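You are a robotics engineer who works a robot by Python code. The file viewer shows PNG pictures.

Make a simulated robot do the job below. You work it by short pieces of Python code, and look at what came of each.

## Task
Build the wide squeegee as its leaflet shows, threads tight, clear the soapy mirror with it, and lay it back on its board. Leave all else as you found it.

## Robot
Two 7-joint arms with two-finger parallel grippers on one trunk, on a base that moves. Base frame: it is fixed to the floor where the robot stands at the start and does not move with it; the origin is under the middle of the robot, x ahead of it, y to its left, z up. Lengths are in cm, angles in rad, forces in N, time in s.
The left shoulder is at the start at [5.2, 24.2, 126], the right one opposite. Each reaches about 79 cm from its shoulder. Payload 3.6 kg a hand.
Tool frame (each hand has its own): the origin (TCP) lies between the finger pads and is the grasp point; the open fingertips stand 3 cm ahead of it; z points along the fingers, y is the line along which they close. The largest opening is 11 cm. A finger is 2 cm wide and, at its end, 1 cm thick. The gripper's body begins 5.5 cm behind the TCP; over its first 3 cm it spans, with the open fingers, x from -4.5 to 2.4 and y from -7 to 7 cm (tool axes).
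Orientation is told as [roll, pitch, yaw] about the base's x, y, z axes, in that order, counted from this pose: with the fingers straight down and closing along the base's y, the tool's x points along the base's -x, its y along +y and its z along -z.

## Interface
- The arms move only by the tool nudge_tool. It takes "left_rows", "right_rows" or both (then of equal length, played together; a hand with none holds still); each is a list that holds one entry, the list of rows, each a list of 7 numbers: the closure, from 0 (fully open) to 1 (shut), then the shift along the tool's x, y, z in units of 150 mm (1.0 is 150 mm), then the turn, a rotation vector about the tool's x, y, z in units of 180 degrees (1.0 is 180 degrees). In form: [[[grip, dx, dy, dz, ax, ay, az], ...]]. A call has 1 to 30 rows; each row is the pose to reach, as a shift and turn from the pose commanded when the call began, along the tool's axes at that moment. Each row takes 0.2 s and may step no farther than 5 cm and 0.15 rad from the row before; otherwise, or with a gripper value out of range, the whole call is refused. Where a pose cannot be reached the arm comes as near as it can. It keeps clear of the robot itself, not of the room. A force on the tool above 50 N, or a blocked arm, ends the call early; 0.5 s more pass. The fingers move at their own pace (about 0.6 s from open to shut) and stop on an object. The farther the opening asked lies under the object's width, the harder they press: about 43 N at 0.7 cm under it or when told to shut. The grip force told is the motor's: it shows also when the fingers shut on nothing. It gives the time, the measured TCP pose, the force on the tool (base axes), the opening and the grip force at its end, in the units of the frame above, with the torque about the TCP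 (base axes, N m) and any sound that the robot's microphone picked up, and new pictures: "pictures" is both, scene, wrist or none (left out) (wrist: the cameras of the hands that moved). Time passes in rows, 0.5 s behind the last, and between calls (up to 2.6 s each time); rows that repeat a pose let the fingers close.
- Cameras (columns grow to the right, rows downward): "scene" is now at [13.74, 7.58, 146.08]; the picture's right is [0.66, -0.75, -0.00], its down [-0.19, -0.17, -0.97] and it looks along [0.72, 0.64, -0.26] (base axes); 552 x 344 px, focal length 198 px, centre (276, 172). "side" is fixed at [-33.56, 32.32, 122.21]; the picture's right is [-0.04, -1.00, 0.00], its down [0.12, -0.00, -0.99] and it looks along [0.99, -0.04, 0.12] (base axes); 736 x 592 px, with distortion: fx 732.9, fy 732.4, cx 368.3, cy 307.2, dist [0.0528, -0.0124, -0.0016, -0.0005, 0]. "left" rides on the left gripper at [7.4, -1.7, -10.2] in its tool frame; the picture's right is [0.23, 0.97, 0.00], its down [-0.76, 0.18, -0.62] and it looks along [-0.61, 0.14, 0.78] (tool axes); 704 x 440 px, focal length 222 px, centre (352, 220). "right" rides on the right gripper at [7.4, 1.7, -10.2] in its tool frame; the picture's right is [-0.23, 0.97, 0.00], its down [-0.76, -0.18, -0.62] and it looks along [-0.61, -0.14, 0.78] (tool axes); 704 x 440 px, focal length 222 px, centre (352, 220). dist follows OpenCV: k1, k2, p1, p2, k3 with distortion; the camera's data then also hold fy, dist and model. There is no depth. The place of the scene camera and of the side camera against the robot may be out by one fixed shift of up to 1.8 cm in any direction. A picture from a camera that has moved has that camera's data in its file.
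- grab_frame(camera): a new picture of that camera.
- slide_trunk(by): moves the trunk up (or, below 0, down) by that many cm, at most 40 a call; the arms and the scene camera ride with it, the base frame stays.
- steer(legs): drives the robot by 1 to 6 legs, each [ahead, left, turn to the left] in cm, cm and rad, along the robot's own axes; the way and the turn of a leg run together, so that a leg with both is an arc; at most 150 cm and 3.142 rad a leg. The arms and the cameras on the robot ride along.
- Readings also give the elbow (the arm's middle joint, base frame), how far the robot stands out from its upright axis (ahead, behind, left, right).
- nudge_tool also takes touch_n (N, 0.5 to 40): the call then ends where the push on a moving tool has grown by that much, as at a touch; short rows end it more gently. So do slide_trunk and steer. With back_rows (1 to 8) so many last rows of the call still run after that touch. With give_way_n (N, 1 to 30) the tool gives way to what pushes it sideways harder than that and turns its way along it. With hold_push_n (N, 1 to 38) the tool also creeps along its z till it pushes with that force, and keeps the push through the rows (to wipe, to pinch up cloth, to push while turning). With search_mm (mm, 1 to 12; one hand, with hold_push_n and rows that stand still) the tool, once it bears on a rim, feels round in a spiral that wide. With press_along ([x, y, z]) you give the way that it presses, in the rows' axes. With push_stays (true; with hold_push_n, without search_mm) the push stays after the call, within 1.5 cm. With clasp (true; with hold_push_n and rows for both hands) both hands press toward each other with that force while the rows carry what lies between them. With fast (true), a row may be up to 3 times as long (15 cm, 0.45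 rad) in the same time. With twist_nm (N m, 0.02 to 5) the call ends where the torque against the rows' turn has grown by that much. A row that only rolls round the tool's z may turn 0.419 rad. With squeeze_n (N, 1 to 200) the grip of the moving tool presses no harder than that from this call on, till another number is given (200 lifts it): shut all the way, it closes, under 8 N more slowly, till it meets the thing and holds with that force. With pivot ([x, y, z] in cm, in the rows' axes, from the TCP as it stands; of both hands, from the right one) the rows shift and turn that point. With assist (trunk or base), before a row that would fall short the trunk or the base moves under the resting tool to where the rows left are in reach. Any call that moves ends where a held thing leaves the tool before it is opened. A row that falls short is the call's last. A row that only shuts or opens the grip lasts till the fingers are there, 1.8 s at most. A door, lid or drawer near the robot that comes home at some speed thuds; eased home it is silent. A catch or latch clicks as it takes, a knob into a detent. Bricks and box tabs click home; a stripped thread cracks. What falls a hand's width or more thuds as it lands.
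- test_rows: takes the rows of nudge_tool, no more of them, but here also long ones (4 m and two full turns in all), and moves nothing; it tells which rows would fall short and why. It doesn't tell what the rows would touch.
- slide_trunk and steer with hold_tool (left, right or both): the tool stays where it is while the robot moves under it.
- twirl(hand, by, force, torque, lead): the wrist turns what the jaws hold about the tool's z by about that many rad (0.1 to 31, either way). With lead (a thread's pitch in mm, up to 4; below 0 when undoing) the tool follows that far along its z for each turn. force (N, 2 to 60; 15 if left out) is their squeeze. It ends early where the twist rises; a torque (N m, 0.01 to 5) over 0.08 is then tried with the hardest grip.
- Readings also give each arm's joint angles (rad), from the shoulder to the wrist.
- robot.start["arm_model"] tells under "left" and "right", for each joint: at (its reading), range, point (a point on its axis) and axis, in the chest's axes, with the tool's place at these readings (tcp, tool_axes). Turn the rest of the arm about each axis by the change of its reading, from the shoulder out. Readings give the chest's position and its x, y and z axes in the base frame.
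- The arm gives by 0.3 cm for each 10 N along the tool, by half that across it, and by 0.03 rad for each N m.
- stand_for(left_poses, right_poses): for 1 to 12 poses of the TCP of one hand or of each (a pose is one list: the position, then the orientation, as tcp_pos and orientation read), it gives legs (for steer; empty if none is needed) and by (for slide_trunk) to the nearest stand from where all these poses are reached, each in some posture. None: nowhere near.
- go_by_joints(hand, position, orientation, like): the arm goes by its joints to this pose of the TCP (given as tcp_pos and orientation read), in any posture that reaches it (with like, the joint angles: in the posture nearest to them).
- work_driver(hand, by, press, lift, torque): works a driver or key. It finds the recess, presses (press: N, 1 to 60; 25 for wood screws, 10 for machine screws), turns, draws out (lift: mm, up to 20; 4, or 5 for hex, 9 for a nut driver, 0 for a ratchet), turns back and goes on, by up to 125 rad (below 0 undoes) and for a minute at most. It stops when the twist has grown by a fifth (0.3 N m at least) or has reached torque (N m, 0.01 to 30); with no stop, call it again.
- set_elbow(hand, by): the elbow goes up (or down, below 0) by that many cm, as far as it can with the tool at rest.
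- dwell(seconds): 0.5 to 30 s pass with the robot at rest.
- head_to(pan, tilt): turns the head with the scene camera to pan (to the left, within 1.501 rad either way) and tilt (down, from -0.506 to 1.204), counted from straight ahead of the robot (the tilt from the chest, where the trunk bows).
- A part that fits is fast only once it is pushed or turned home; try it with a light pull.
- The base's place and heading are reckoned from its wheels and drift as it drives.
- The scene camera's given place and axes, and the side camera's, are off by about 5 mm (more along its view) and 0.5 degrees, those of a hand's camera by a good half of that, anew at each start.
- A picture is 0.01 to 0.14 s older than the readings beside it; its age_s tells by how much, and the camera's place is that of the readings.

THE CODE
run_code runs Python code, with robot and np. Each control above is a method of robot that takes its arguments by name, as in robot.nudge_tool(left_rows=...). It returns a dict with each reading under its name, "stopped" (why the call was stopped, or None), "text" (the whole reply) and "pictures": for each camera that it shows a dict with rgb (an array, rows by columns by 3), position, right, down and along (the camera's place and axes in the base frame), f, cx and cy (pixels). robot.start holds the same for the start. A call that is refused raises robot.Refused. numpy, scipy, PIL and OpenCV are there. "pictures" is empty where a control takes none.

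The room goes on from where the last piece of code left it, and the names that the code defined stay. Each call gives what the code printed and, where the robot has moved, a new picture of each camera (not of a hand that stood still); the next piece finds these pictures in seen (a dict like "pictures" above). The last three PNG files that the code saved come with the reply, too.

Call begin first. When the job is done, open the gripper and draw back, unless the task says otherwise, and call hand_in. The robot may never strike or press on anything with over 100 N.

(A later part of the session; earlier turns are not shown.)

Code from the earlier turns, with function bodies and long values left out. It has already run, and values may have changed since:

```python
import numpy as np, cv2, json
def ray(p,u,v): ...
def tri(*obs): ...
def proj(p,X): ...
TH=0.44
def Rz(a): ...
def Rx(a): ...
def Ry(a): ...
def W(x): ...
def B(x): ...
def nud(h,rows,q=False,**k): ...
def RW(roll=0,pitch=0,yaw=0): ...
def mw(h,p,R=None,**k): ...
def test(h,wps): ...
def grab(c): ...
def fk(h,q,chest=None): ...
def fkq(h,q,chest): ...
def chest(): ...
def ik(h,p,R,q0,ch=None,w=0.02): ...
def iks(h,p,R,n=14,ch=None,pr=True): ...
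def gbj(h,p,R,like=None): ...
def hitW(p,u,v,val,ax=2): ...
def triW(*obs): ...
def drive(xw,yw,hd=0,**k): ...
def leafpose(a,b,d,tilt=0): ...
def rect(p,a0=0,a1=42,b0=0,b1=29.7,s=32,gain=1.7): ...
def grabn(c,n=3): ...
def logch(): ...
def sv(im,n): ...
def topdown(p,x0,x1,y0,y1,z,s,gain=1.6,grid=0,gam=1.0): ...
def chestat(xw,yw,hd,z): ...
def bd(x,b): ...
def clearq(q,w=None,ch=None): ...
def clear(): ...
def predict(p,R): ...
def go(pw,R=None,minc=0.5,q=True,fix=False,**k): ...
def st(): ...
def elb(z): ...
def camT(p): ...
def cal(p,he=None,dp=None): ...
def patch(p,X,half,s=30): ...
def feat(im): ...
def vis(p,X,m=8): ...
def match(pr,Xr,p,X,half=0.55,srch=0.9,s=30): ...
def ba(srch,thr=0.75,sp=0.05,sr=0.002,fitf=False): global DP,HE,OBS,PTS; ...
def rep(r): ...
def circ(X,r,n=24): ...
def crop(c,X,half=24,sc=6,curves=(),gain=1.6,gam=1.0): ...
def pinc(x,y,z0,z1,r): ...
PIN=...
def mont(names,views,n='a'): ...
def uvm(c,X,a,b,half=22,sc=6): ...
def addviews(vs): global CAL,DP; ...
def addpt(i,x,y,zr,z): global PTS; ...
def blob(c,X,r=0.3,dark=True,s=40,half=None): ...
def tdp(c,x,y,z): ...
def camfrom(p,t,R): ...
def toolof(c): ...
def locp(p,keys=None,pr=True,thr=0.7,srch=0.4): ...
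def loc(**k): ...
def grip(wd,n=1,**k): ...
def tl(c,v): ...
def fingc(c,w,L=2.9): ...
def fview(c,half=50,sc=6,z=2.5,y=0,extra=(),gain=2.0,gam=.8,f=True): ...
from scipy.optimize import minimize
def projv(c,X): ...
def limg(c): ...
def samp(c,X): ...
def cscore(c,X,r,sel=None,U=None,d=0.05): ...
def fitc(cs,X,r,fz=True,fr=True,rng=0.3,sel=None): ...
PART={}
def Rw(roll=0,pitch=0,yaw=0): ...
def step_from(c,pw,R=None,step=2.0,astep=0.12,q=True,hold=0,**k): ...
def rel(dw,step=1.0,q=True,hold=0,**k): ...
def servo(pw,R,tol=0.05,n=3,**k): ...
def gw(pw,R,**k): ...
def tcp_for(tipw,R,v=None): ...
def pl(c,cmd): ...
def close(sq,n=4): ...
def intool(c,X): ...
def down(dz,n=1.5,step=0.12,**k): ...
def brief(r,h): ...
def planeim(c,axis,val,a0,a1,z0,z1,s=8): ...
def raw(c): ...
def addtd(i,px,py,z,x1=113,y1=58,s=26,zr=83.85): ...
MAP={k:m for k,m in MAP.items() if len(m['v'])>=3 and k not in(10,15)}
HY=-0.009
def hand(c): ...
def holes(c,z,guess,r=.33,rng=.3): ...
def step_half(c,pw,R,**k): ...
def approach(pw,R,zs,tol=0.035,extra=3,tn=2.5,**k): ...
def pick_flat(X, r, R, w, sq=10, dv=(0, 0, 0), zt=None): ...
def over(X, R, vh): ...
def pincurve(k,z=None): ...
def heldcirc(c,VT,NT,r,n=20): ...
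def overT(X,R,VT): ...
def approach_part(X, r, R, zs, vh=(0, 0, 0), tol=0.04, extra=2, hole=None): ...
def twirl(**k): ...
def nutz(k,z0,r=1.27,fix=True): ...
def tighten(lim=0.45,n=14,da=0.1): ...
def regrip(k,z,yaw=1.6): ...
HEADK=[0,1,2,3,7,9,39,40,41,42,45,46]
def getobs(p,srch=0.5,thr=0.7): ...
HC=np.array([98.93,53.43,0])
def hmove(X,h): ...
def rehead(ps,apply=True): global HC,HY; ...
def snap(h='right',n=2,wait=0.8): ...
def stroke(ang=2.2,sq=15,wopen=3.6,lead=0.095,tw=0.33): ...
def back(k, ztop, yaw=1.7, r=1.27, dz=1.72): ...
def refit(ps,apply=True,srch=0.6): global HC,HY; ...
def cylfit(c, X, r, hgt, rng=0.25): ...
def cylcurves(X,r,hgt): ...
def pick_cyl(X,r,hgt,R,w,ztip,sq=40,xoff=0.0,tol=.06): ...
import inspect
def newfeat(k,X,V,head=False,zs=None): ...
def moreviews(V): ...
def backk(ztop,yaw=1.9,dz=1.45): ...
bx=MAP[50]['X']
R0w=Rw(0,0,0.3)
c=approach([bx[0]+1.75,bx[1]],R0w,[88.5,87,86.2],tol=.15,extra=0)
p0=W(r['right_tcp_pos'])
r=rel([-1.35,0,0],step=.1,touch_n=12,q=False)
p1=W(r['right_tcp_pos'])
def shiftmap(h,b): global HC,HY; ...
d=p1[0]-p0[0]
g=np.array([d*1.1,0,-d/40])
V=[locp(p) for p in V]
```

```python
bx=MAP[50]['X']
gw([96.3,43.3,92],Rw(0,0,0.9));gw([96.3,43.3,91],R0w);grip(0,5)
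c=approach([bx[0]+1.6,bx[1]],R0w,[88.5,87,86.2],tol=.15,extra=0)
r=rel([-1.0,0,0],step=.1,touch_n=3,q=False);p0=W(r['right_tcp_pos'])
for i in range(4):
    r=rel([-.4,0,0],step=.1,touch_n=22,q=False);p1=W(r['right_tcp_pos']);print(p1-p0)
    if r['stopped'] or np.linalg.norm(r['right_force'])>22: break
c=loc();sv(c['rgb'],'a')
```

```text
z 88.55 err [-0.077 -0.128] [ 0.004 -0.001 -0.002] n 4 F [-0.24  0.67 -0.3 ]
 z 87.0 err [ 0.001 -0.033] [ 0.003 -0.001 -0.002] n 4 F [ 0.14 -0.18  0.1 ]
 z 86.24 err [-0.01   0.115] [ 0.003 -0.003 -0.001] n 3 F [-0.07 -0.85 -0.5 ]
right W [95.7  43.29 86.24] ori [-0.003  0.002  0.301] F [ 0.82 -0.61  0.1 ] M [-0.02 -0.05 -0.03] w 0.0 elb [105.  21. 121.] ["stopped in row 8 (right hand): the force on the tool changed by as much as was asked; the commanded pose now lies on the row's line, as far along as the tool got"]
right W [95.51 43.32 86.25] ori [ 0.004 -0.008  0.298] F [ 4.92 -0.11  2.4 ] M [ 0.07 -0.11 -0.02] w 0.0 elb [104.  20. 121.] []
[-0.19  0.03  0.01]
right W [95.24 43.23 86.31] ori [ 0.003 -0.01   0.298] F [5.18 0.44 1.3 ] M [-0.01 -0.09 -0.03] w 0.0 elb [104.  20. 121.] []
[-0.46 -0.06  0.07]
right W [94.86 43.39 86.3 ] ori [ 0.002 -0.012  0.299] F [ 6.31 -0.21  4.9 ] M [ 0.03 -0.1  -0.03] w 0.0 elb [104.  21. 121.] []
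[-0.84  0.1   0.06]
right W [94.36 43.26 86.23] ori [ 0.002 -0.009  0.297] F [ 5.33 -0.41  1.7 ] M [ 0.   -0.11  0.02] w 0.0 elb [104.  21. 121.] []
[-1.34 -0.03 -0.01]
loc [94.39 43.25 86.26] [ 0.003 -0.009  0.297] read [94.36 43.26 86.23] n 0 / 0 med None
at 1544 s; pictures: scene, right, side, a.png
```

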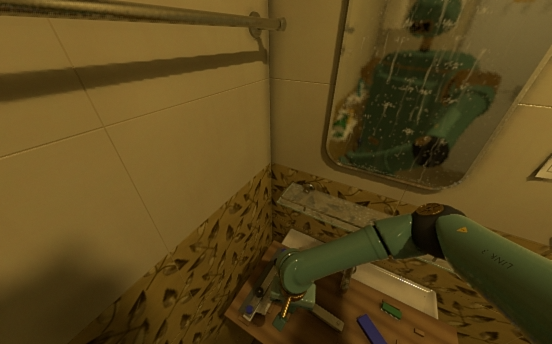

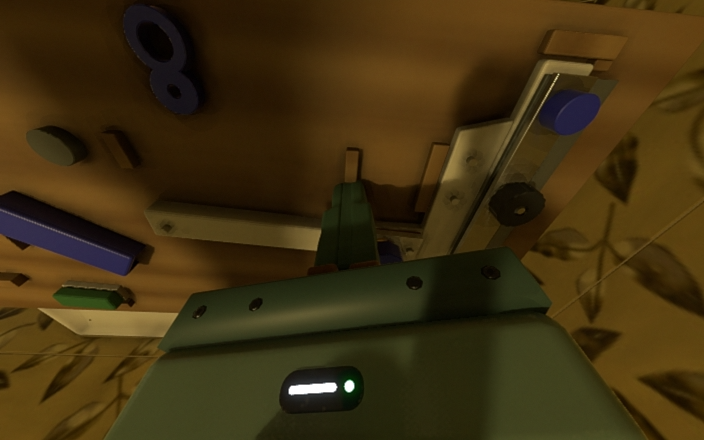

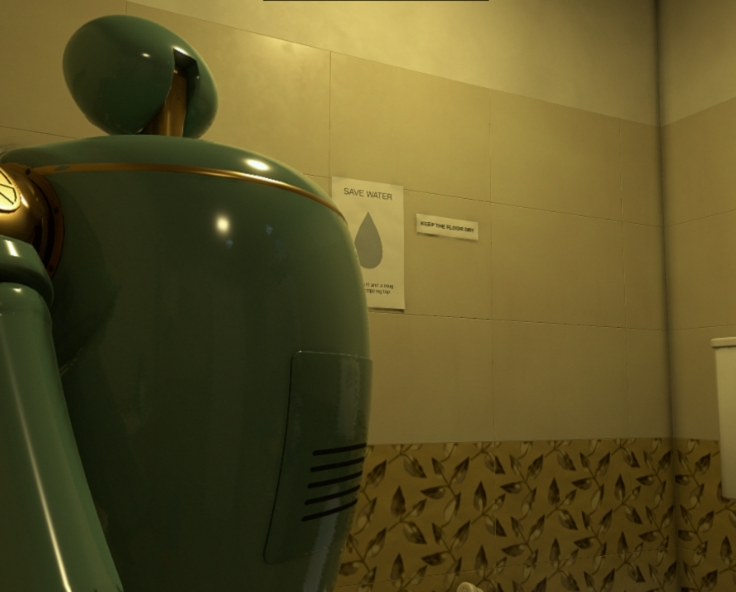

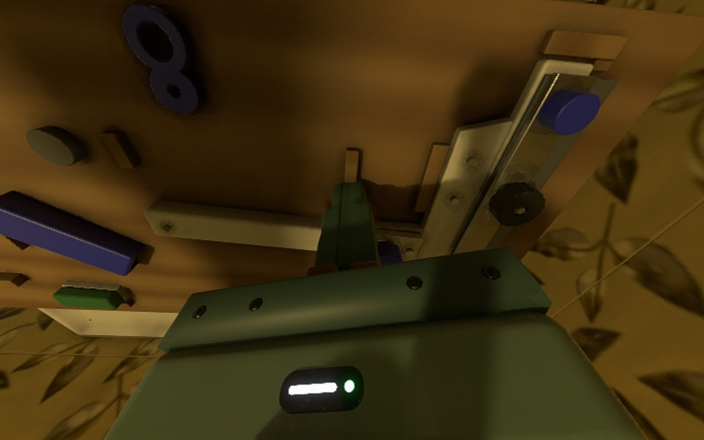

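```python
rel([0.6,0,0],step=.3);rel([0,0,5],step=1.0);grip(6,3)
gw([98,47,91.5],Rw(0,0,1.6));elb(125)
V=[]
for p in ([98.3,49.5,91.5],[95.3,47,91.5],[101.3,47,91.5]):
    gw(p,Rw(0,0,1.6));V.append(snap())
g=np.array([-1.6,-.1,.035]);shiftmap(g,g)
refit(V,srch=1.0);refit(V)
V=[locp(p) for p in V]
print({k:np.round(v[:2],2) for k,v in PIN.items()},HY)
sv(np.hstack([topdown(x,84,112,38,56,84.0,22,grid=2) for x in V[:3]]),'b')
```

```text
head [ 0.173  0.068 -0.006] board [ 0.102  0.075 -0.005] [10, 8, 11] [[-0.01, 0.03, 0.02], [0.02, 0.01, 0.01], [-0.01, -0.03, -0.06]]
head [-0.018 -0.021  0.   ] board [-0.017 -0.018 -0.   ] [10, 8, 11] [[-0.0, 0.02, 0.03], [0.02, 0.01, 0.01], [-0.02, -0.03, -0.07]]
loc [98.21 49.58 91.47] [ 0.005 -0.002  1.602] read [98.24 49.57 91.43] n 9 / 10 med 0.35
loc [95.25 47.26 91.32] [-0.001  0.003  1.601] read [95.27 47.24 91.33] n 7 / 8 med 0.4
loc [101.21  47.06  91.52] [-0.002  0.004  1.602] read [101.2   47.22  91.58] n 10 / 11 med 0.3
{'pn': array([88.09, 53.3 ]), 'sn': array([93.21, 53.17]), 'sf': array([104.18,  52.96]), 'pf': array([109.26,  52.84]), 'sk': array([98.53, 45.81]), 'pk': array([98.55, 48.04]), 'g1': array([91.23, 50.35]), 'g2': array([94.02, 50.31]), 'g3': array([103.2,  50.1]), 'g4': array([106.  ,  50.04])} -0.019758531086669053
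at 1555 s; pictures: scene, right, side, b.png
```

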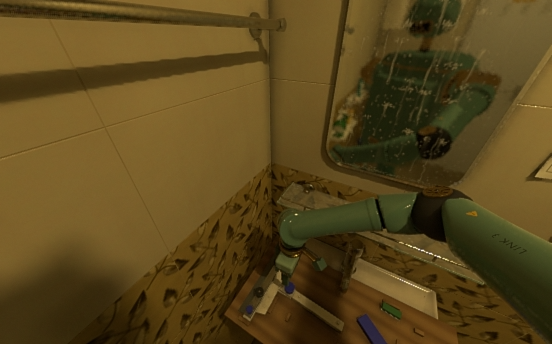

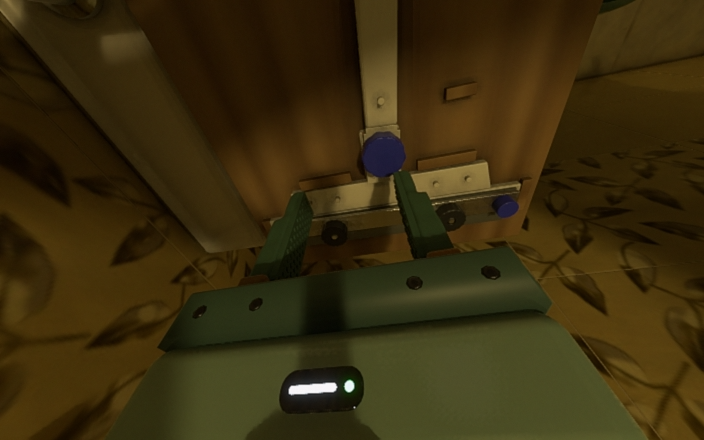

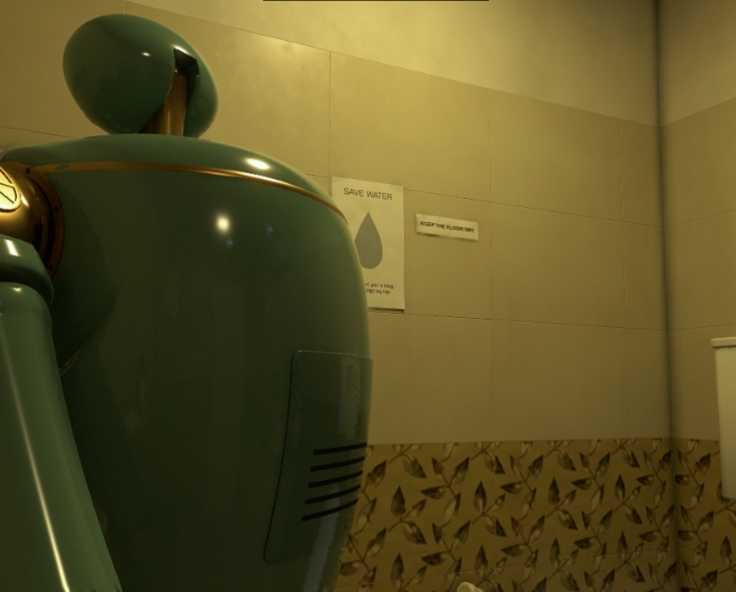

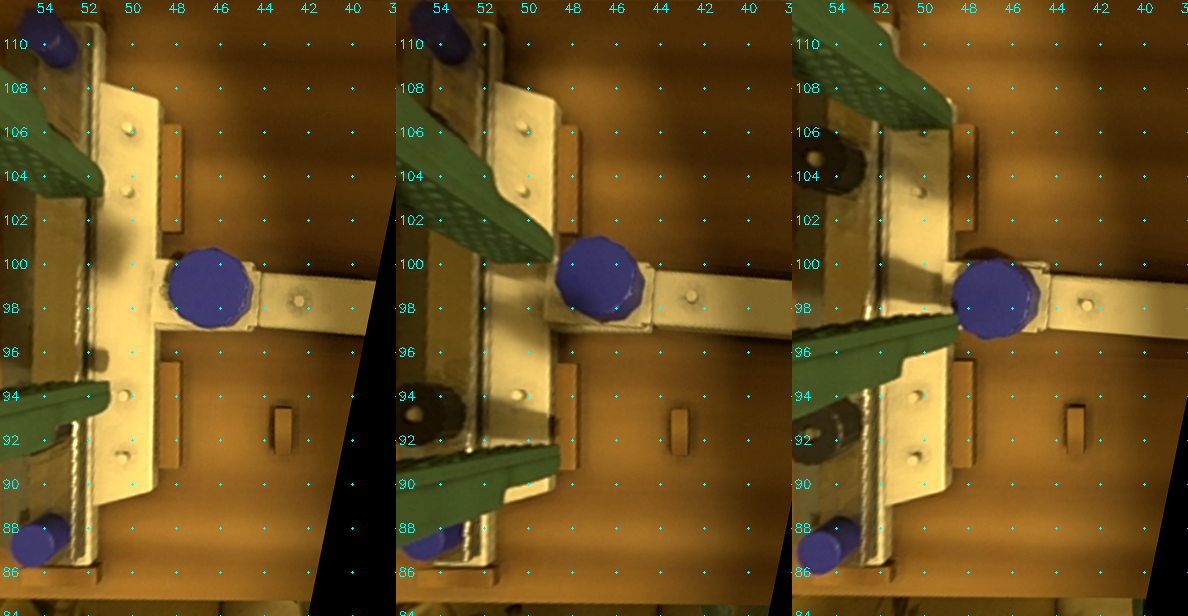

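```python
moreviews(V)
ims=[]
for k in ('g1','g2','g3','g4'):
    row=[crop(c,PIN[k][:2]+[84.1],11,9,[(circ(PIN[k][:2]+[84.2],.22,12),(0,0,255)),(circ(PIN[k][:2]+[83.88],.22,12),(255,0,0))],gain=1.3) for c in V]
    ims.append(np.vstack(row))
sv(np.hstack(ims),'a')
gw([95,33,94],Rw(0,0,0.7));elb(125)
U=[]
for p,y in (([94,17,92],0),([99,22,92],0),([96,17,92],1.3)):
    gw(p,Rw(0,0,y));U.append(loc())
sv(np.hstack([topdown(x,85,113,10,30,84.5,20,grid=2,gain=2) for x in U]),'b')
```

```text
views added 9
views added 7
views added 8
loc [94.08 17.39 92.02] [-0.002 -0.001  0.002] read [93.99 17.38 92.02] n 0 / 0 med None
loc [99.11 21.87 92.22] [ 0.007  0.004 -0.   ] read [99.07 21.78 92.06] n 1 / 1 med 0.2
loc [96.19 17.08 91.94] [ 0.003 -0.     1.299] read [96.17 17.09 91.87] n 0 / 0 med None
at 1564 s; pictures: scene, right, side, a.png, b.png
```

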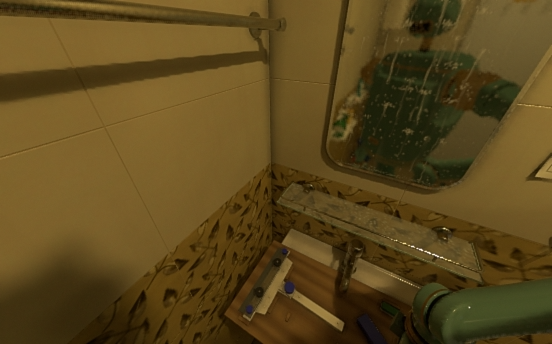

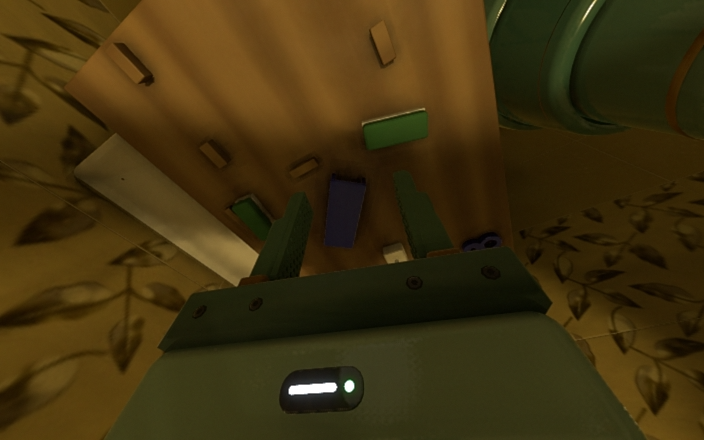

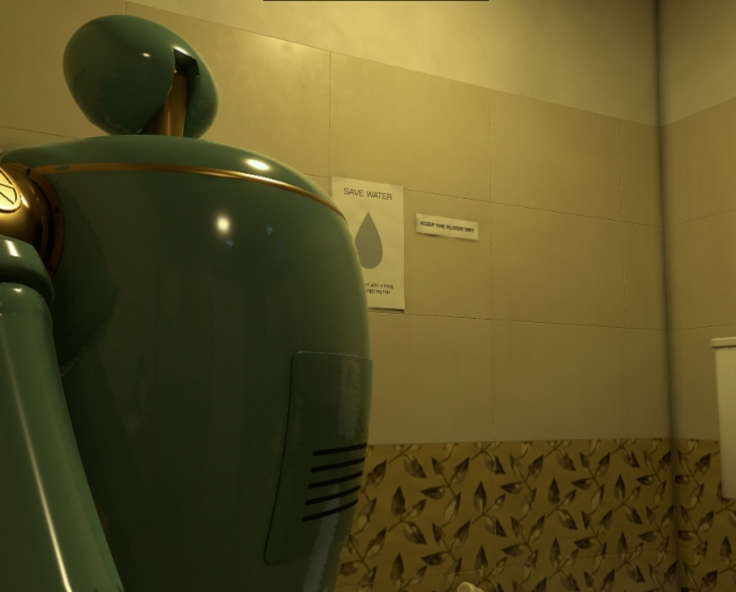

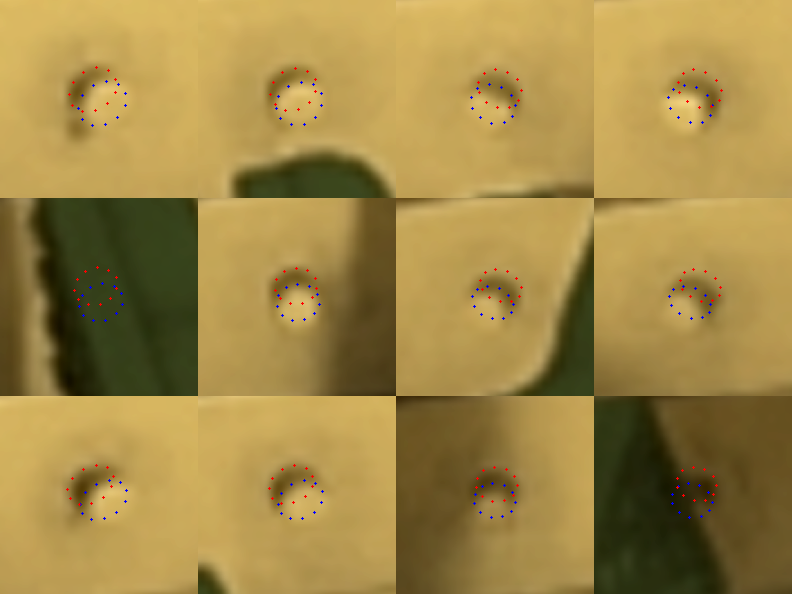

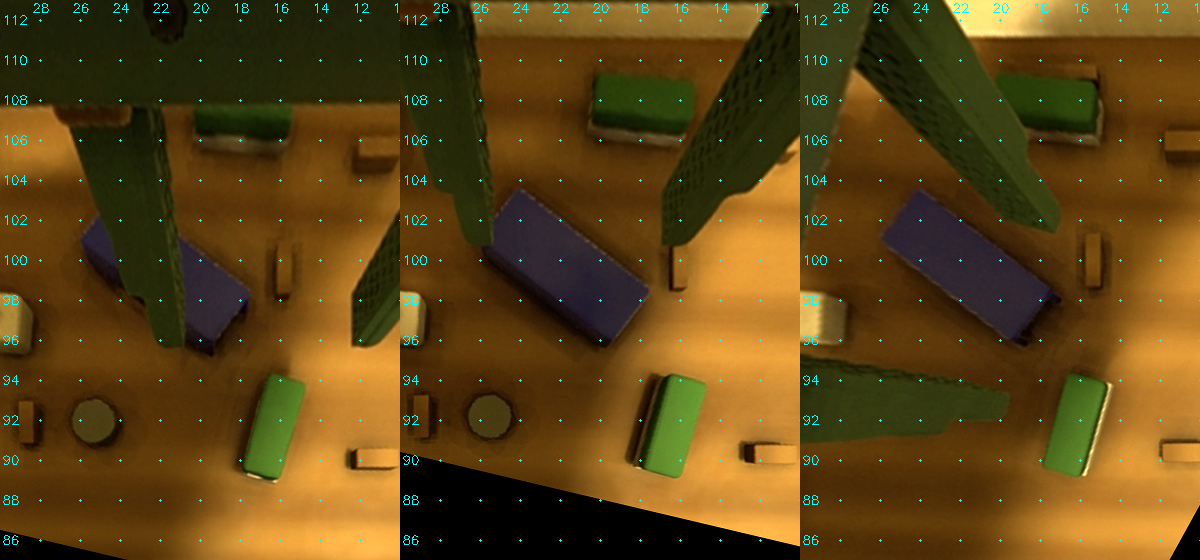

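```python
def boxc(X,a,L,Wd,n=8):
    X=np.array(X,float);u=np.array([np.cos(a),np.sin(a),0]);v=np.array([-np.sin(a),np.cos(a),0]);P=[]
    for t in np.linspace(-1,1,2*n): P+=[X+u*L/2*t+v*Wd/2,X+u*L/2*t-v*Wd/2]
    for t in np.linspace(-1,1,n): P+=[X+u*L/2+v*Wd/2*t,X-u*L/2+v*Wd/2*t]
    return P
Rp=Rw(0,0,1.32);grip(6.2,3)
gw([91.75,16.25,89.3],Rp);c=loc();U2=[c]
gw([92.4,19,88.3],Rp);c=loc();U2.append(c)
ims=[crop(x,[91.75,16.25,84],55,5,[(boxc([91.75,16.25,84.5],-.25,5,2),(255,0,255)),(boxc([91.75,16.25,83.15],-.25,5,2),(255,0,0))],gain=1.7) for x in U2+[U[1],U[0]]]
sv(np.vstack([np.hstack(ims[:2]),np.hstack(ims[2:])]),'a')
```

```text
loc [91.51 16.16 89.43] [-0.002  0.004  1.32 ] read [91.45 16.19 89.38] n 0 / 0 med None
loc [92.46 19.02 88.43] [-0.002 -0.007  1.319] read [92.45 19.08 88.39] n 0 / 0 med None
at 1568 s; pictures: scene, right, side, a.png
```

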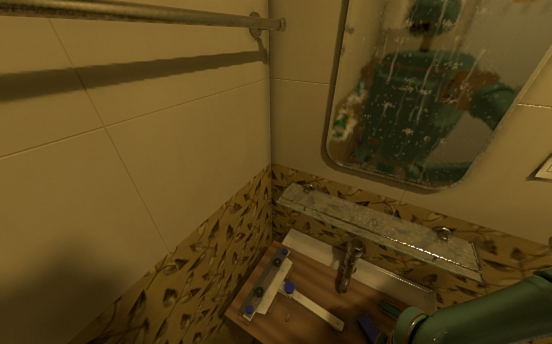

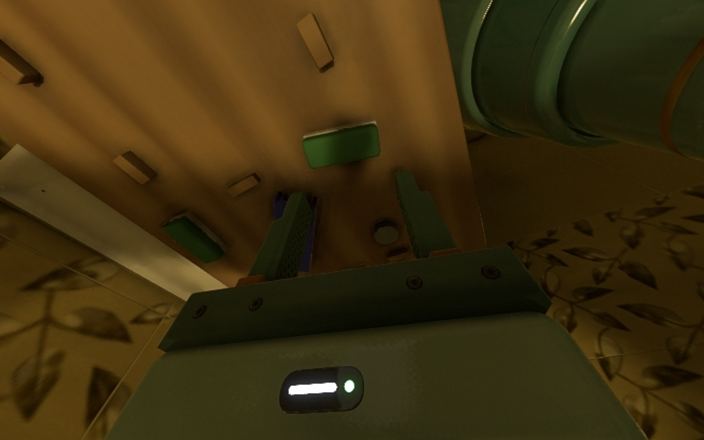

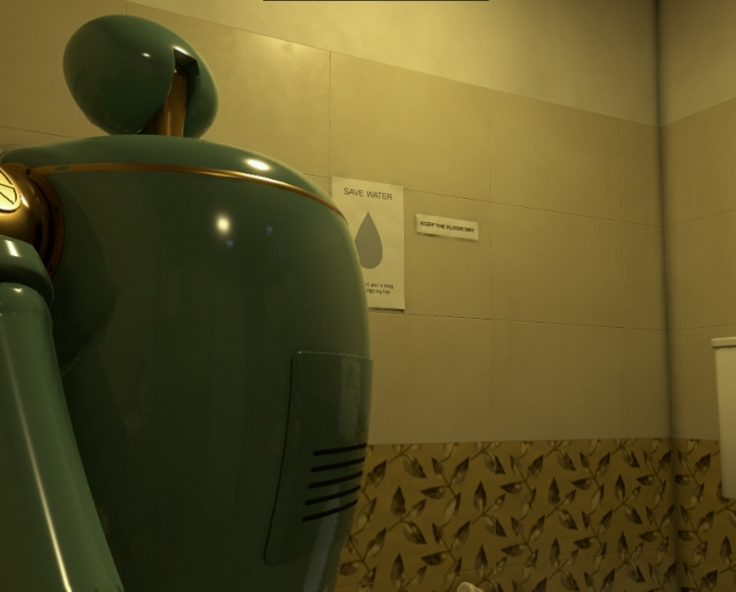

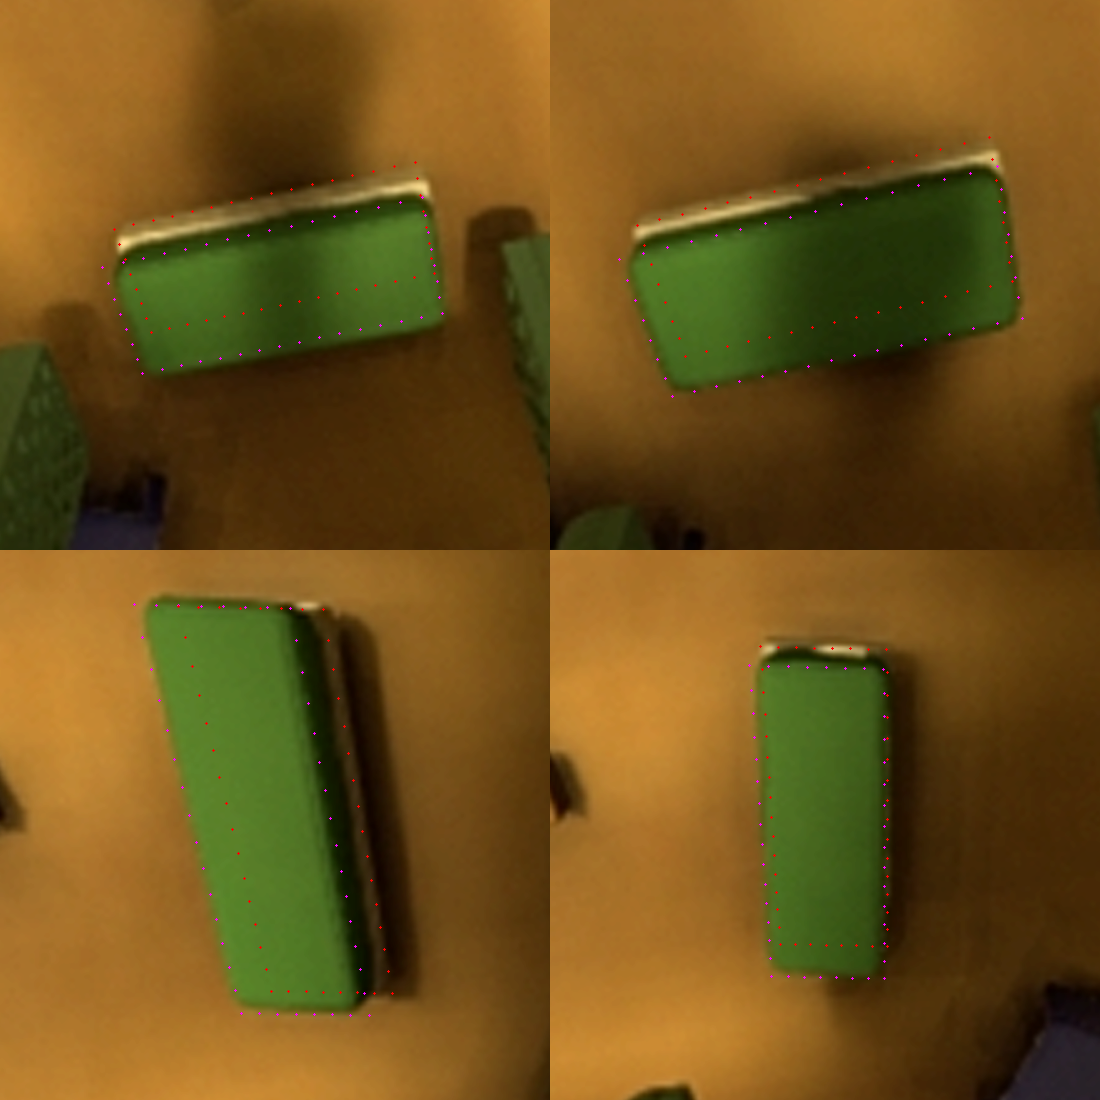

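```python
from scipy.spatial import ConvexHull
from scipy.ndimage import map_coordinates
SPH=np.array([[np.cos(a)*np.cos(b),np.sin(a)*np.cos(b),np.sin(b)] for a in np.linspace(0,2*np.pi,16,endpoint=False) for b in np.linspace(-1.5,1.5,9)])
def rbox(X,a,L,Wd,Hh,rr,Rb=None):
    # X: centre of the top face
    C=np.array([[sx*(L/2-rr),sy*(Wd/2-rr),z] for sx in(-1,1) for sy in(-1,1) for z in(-rr,-Hh+rr)])
    P=(C[:,None]+rr*SPH[None]).reshape(-1,3)@Rz(a).T
    if Rb is not None: P=P@Rb.T
    return P+np.array(X)
def pv(c,P):
    D=P@Rz(TH).T-c['position'];d=D@c['along'];return np.c_[c['cx']+c['f']*(D@c['right'])/d,c['cy']+c['f']*(D@c['down'])/d]
def sil(c,P,n=120):
    U=pv(c,P);h=U[ConvexHull(U).vertices];h=np.vstack([h,h[:1]]);s=np.r_[0,np.cumsum(np.linalg.norm(np.diff(h,axis=0),axis=1))]
    t=np.linspace(0,s[-1],n,endpoint=False);Q=np.c_[np.interp(t,s,h[:,0]),np.interp(t,s,h[:,1])]
    T=np.roll(Q,-1,0)-np.roll(Q,1,0);T/=np.linalg.norm(T,axis=1,keepdims=True);return Q,np.c_[T[:,1],-T[:,0]]
def chan(c,kind):
    k='_'+kind
    if k not in c:
        I=c['rgb'].astype(float);I=cv2.GaussianBlur(I,(0,0),.6)+4
        c[k]={'g':(I[...,1]-I[...,0])/(I[...,1]+I[...,0]),'b':(I[...,2]-I[...,0])/(I[...,2]+I[...,0]+I[...,1])*2}[kind]
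    return c[k]
def sscore(c,P,kind,sel=None,d=1.2):
    Q,N=sil(c,P);G=chan(c,kind);f=lambda A:map_coordinates(G,[A[:,1],A[:,0]],order=1,mode='nearest')
    s=f(Q-d*N)-f(Q+d*N)
    if sel is not None: s=s*sel(Q,N)
    return s.mean()
def nm(f,n,s=.05,**k): return minimize(f,np.zeros(n),method='Nelder-Mead',options=dict(initial_simplex=np.vstack([np.zeros(n),np.eye(n)*s]),xatol=.002,fatol=1e-6,maxfev=3000)).x
def silim(c,P,X,half=50,sc=5,gain=1.8):
    im=crop(c,X,half,sc,gain=gain);u,v=proj(c,B(X));Q,_=sil(c,P,60)
    for q in Q: cv2.circle(im,(int(round((q[0]-u+half)*sc)),int(round((q[1]-v+half)*sc))),1,(255,0,255),-1)
    return im
Vs=U2+U
def ff(x):
    out=0
    for i,c in enumerate(Vs):
        o=x[6+2*i:8+2*i];out+=-sscore(c,rbox([91.65+o[0],16.3+o[1],84.5+x[0]],-.265+x[1]*.2,5+x[2],2+x[3],.95+x[4],max(.05,.25+x[5])),'g')
    O=x[6:].reshape(-1,2);return out+.15*((O-O.mean(0))**2).sum()
x=minimize(ff,np.zeros(6+2*len(Vs)),method='Powell',options=dict(xtol=1e-3,ftol=1e-5),bounds=[(-.3,.3)]*(6+2*len(Vs))).x
print(x[:6].round(3),x[6:].reshape(-1,2).round(2))
PD=dict(z=84.5+x[0],a=-.265+x[1]*.2,L=5+x[2],W=2+x[3],H=.95+x[4],rr=max(.05,.25+x[5]));print(PD)
sv(np.hstack([silim(c,rbox([91.65+x[6+2*i],16.3+x[7+2*i],PD['z']],PD['a'],PD['L'],PD['W'],PD['H'],PD['rr']),[91.65,16.3,84.2],50,3) for i,c in enumerate(Vs[:4])]),'a')
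```

```text
[ 0.3   -0.073 -0.008  0.003  0.148  0.114] [[ 0.08  0.12]
 [ 0.1  -0.01]
 [ 0.04  0.01]
 [ 0.05 -0.02]
 [ 0.12  0.04]]
{'z': np.float64(84.79999538645235), 'a': np.float64(-0.2796451933714844), 'L': np.float64(4.9916843211702036), 'W': np.float64(2.0026934850098246), 'H': np.float64(1.0979850155529358), 'rr': np.float64(0.3641102512447447)}
at 1568 s; pictures: a.png
```

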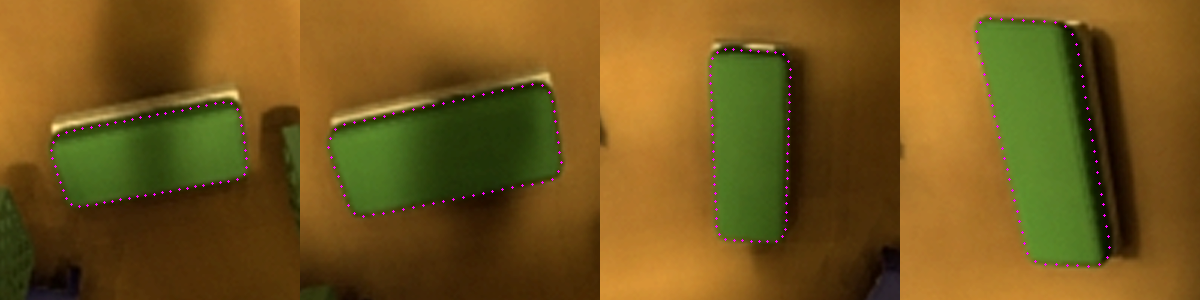

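```python
def padfit(c,X,a,fa=True,fu=True,Rb=None,sel=None,rng=.24):
    X=np.array(X,float);u=np.array([np.cos(a),np.sin(a),0]);v=np.array([-np.sin(a),np.cos(a),0])
    P=lambda x:rbox(X+u*x[0]*fu+v*x[1],a+x[2]*.2*fa,PD['L'],PD['W'],PD['H'],PD['rr'])
    f=lambda x:-sscore(c,P(x),'g',sel)+1e-3*(x**2).sum()
    g=np.arange(-rng,rng+.01,.08);x0=min((np.array([p,q,0]) for p in (g if fu else [0]) for q in g),key=f)
    x=x0+nm(lambda y:f(x0+y),3);return X+u*x[0]*fu+v*x[1],a+x[2]*.2*fa,P(x)
longs=lambda Q,N:(np.abs(N[:,1])>.8)*1.0
X,a=np.array([91.73,16.33,84.8]),-.28
gw([91.73,16.33,89.0],Rw(0,0,a+np.pi/2));c=loc(pr=False)
for z in (88.0,87.0,86.4,86.1):
    X,a,P=padfit(c,X,a);Rp=Rw(0,0,a+np.pi/2);print(X.round(2),round(a,3),(X-c['tw']).round(2))
    r=step_half(c,[X[0],X[1],z],Rp,step=.4,touch_n=3);c=loc(pr=False)
    if r['stopped']: break
X,a,P=padfit(c,X,a);print(X.round(2),round(a,3),(X-c['tw']).round(2))
ims=[silim(c,P,X,60,4)]
r=down(.5,2.5,step=.1,q=False);ct=loc();rel([0,0,.15],step=.15)
close(20);c=loc();zp=PD['z']-(c['tw'][2]-(ct['tw'][2]-85.93))
h1=padfit(hand(c),[0,0,zp],np.pi/2,sel=longs,fu=False);print(h1[:2])
rel([0,0,1.5],step=.4);c2=loc(pr=False);print(c2['w'])
h2=padfit(hand(c2),[0,0,zp],np.pi/2,sel=longs,fu=False);print(h2[:2])
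ims+=[silim(hand(c),h1[2],h1[0],60,4),silim(hand(c2),h2[2],h2[0],60,4)]
sv(np.hstack(ims),'a')
```

```text
[91.65 16.39 84.8 ] -0.276 [-0.09  0.01 -4.13]
[91.82 16.43 84.8 ] -0.281 [ 0.07  0.17 -3.32]
[91.77 16.45 84.8 ] -0.277 [-0.04 -0.11 -2.05]
[91.75 16.41 84.8 ] -0.277 [ 0.05  0.09 -1.57]
[91.76 16.52 84.8 ] -0.279 [-0.05  0.01 -1.35]
right W [91.82 16.52 85.89] ori [ 0.002 -0.002  1.293] F [-0.33  0.71  1.2 ] M [-0.03 -0.01 -0.02] w 6.2 elb [104.  -2. 124.] ["stopped in row 4 (right hand): the force on the tool changed by as much as was asked; the commanded pose now lies on the row's line, as far along as the tool got"]
loc [91.87 16.53 85.91] [ 0.001 -0.002  1.293] read [91.83 16.52 85.89] n 0 / 0 med None
closed w 4.93 ff 16.4 F [0.44 0.46 1.1 ] None
loc [91.71 16.46 86.08] [-0.    -0.002  1.293] read [91.7  16.43 86.1 ] n 0 / 0 med None
(array([-0.038,  0.   , -1.3  ]), np.float64(1.575685259571954))
4.93
(array([-0.064,  0.   , -1.3  ]), np.float64(1.5753185127045428))
at 1584 s; pictures: scene, right, side, a.png
```

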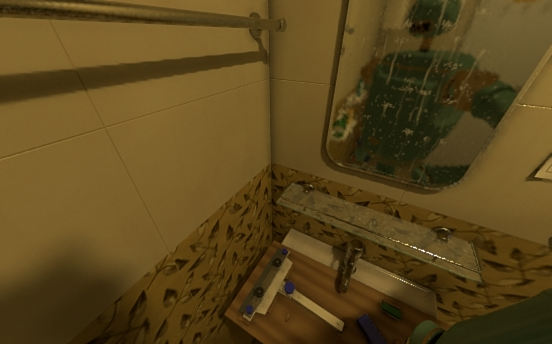

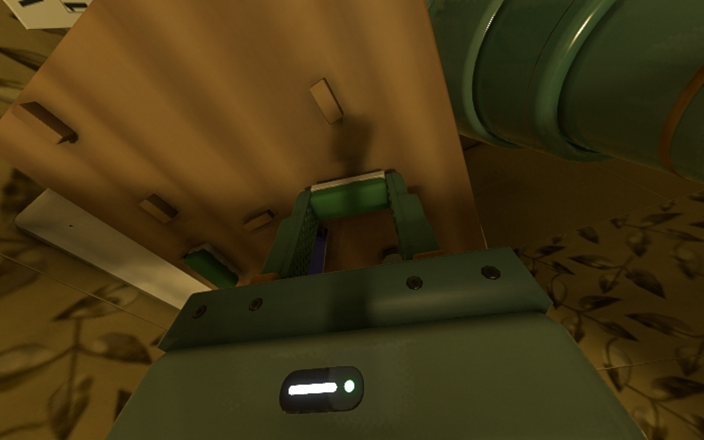

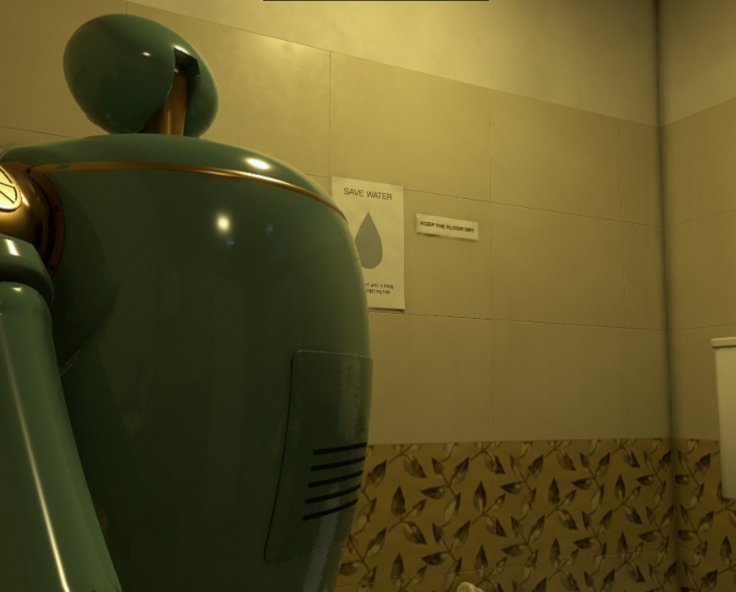

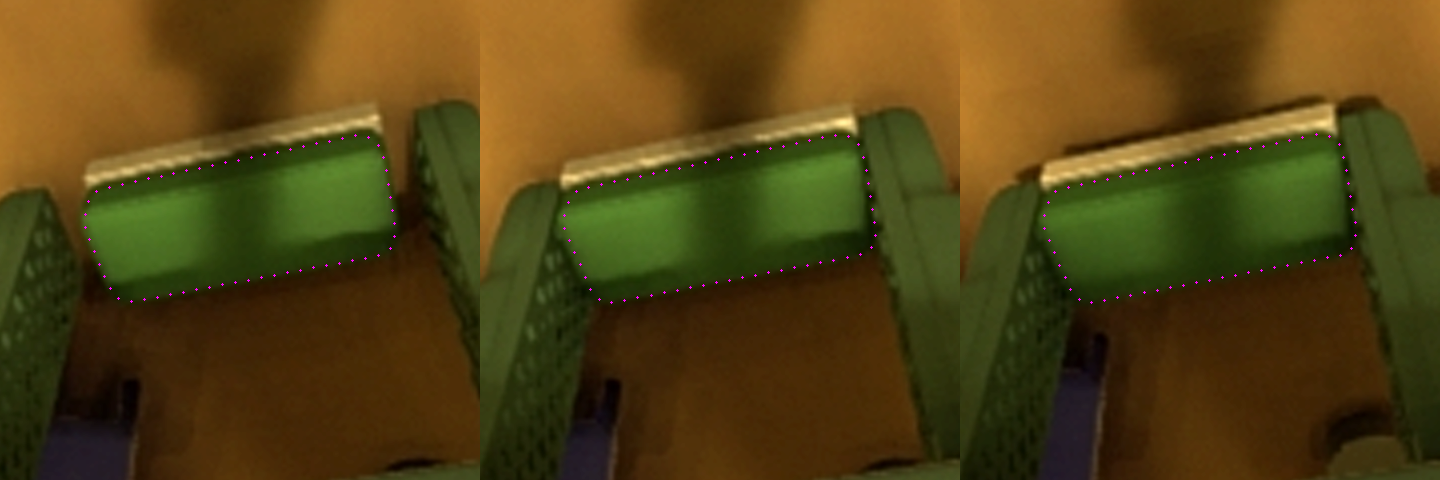

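```python
h=hand(c2);ims=[crop(h,[0,0,-2],60,5,[(boxc([-.05,-.03,zp-1.65],np.pi/2,5,2),(255,0,0))],gain=1.8)]
vp=np.array([-.05,-.03,zp])
rel([0,0,5],step=1.5);gw([96,36,94],Rw(0,0,1.5));elb(127)
g3,g4=np.array(PIN['g3'][:2]),np.array(PIN['g4'][:2]);ga_=np.arctan2(*(g4-g3)[::-1])
Rk=Rw(0,0,HY+np.pi/2-.004);tp=over(np.r_[(g3+g4)/2,0],Rk,vp);print(tp,ga_,HY)
gw([102,tp[1],91],Rk);st()
gw([tp[0],tp[1]+1.5,90.3],Rk,minc=0.2);c=loc();st()
ex=[(circ(PIN[k][:2]+[84.2],.22,12),(0,0,255)) for k in ('g3','g4')]
ims.append(crop(c,np.r_[(g3+g4)/2,84.2],60,5,ex,gain=1.5))
sv(np.hstack(ims),'a')
```

```text
[104.571  50.124   1.3  ] -0.021472406843766965 -0.019758531086669053
tcp [101.86  49.94  90.8 ] [-0.001 -0.005  1.553] F [-0.53 -0.19 -0.3 ] w 4.93 elb [103.75  24.23 122.91] q [ 1.28  0.36 -1.84  1.3   1.71 -1.32  0.58] (3.3, 'fore', 'glass')
loc [104.34  51.76  90.39] [-0.005  0.006  1.543] read [104.27  51.83  90.39] n 7 / 11 med 0.5
tcp [104.27  51.83  90.39] [-0.003  0.005  1.543] F [-0.75 -0.64  0.5 ] w 4.93 elb [102.5   26.07 122.08] q [ 1.26  0.29 -1.8   1.11  1.76 -1.34  0.46] (1.0, 'fore', 'glass')
at 1590 s; pictures: scene, right, side, a.png
```

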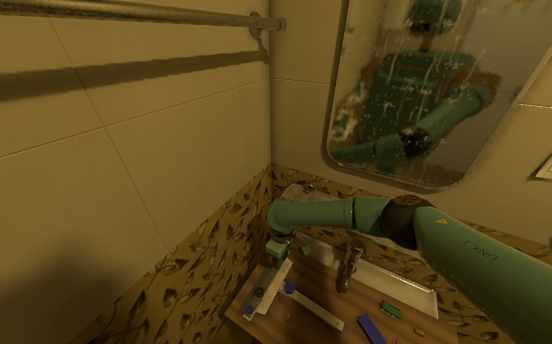

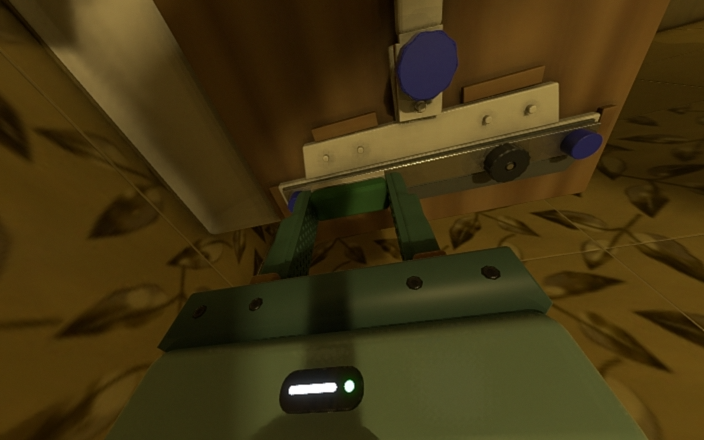

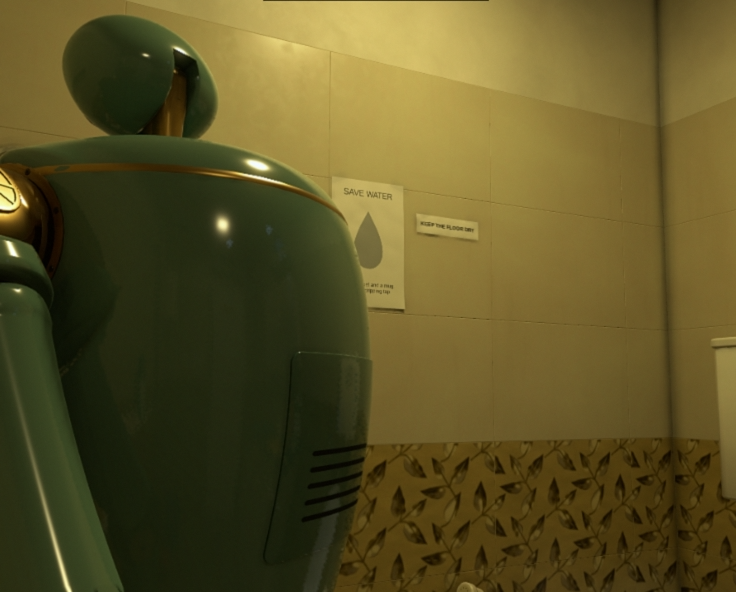

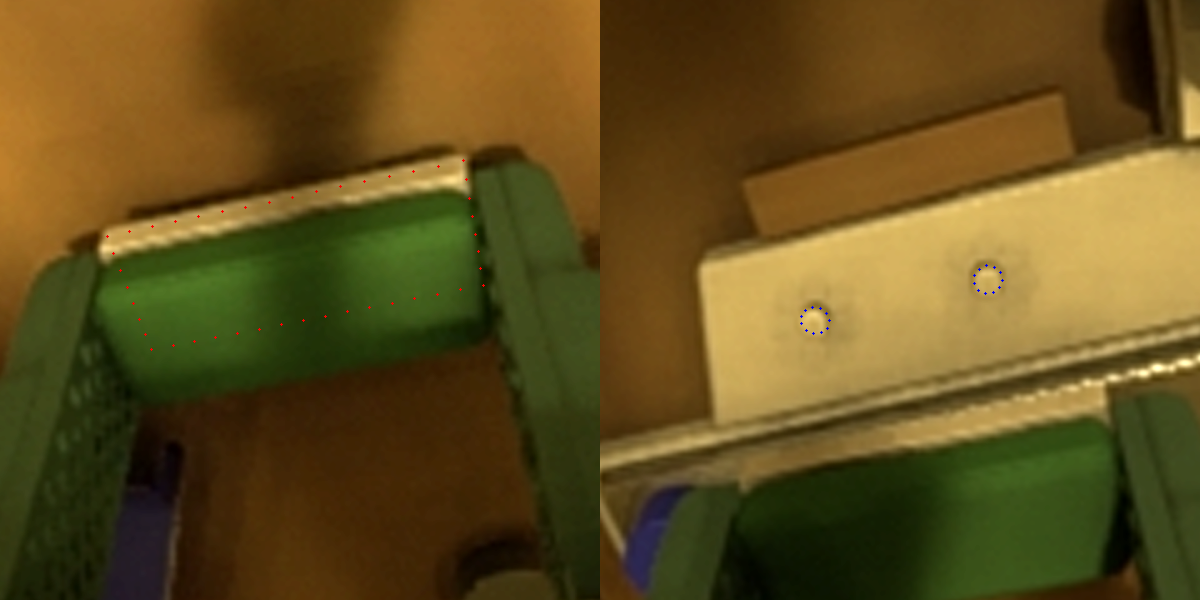

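```python
vp=np.array([-.10,-.04,zp]);tp=over(np.r_[(g3+g4)/2,0],Rk,vp)
for k in (7,41,42): 
    pass
gw([tp[0],tp[1],89.6],Rk,minc=0.2)
c=approach(tp[:2],Rk,[88.6,87.8,87.4],tol=.04,extra=2);st()
r=step_half(c,[tp[0],tp[1],86.7],Rk,step=.1,touch_n=2.5);c=loc();print(c['F'],tp)
sv(fview(c,70,5,z=2,f=False),'a')
```

```text
z 88.67 err [-0.063 -0.026] [ 0.     0.003 -0.004] n 8 F [0.04 0.31 0.3 ]
 z 87.76 err [-0.101 -0.06 ] [-0.002  0.003 -0.004] n 6 F [-0.77  0.25 -0.7 ]
 z 87.34 err [ 0.002 -0.025] [ 0.004 -0.006 -0.005] n 6 F [-0.09  0.04 -1.2 ]
tcp [104.55  50.12  87.27] [0.007 0.002 1.552] F [-0.09  0.04 -1.2 ] w 4.93 elb [102.08  25.34 120.97] q [ 1.2   0.29 -1.82  1.06  1.73 -1.26  0.38] (0.4, 'fore', 'glass')
right W [104.57  50.11  87.23] ori [0.007 0.001 1.552] F [-1.01  0.92 -0.4 ] M [ 0.07 -0.02  0.01] w 4.93 elb [102.  25. 121.] ["stopped in row 3 (right hand): the force on the tool changed by as much as was asked; the commanded pose now lies on the row's line, as far along as the tool got"]
loc [104.56  50.18  87.33] [0.004 0.003 1.552] read [104.53  50.18  87.35] n 6 / 10 med 0.7
[-0.07  1.03  1.3 ] [104.562  50.175   1.3  ]
at 1598 s; pictures: scene, right, side, a.png
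```

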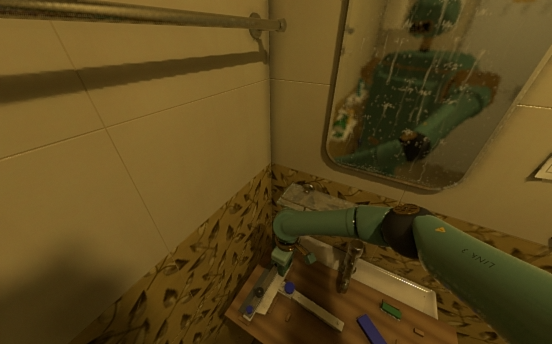

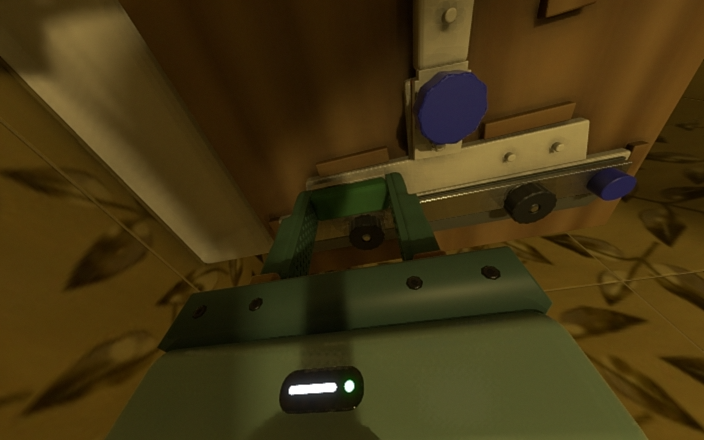

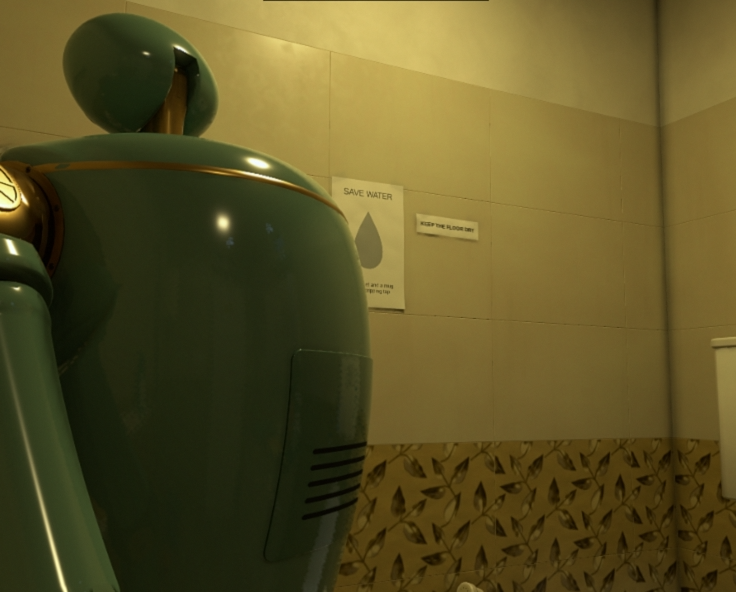

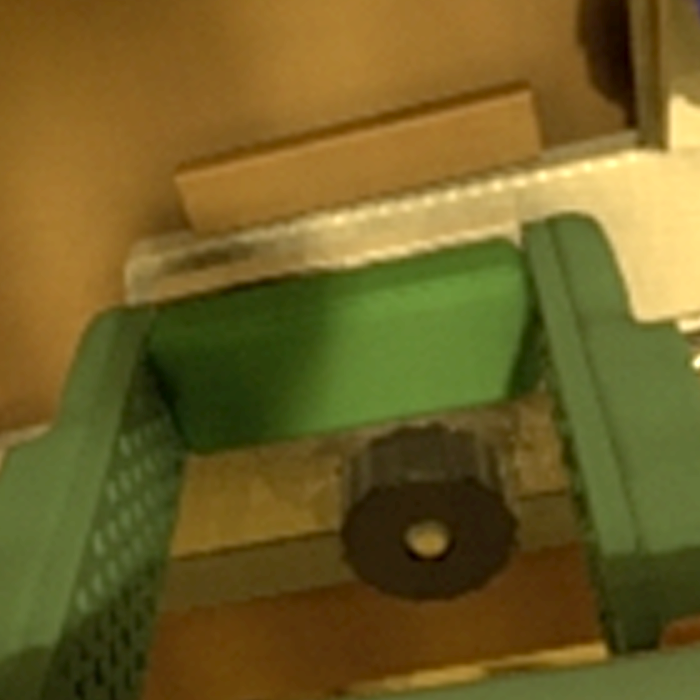

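```python
r=nud('right',[[1,0,0,0,0,0,0]]*8,hold_push_n=3.5)
c=loc();print(c['F'])
sv(fview(c,70,5,z=2,f=False),'a')
```

```text
right W [104.55  50.15  86.96] ori [ 0.007 -0.003  1.543] F [0.31 3.72 0.9 ] M [ 0.09 -0.01  0.04] w 4.93 elb [102.  25. 121.] []
loc [104.55  50.2   87.01] [ 0.006 -0.003  1.545] read [104.55  50.15  86.94] n 6 / 9 med 0.6
[0.98 3.96 0.  ]
at 1601 s; pictures: scene, right, side, a.png
```

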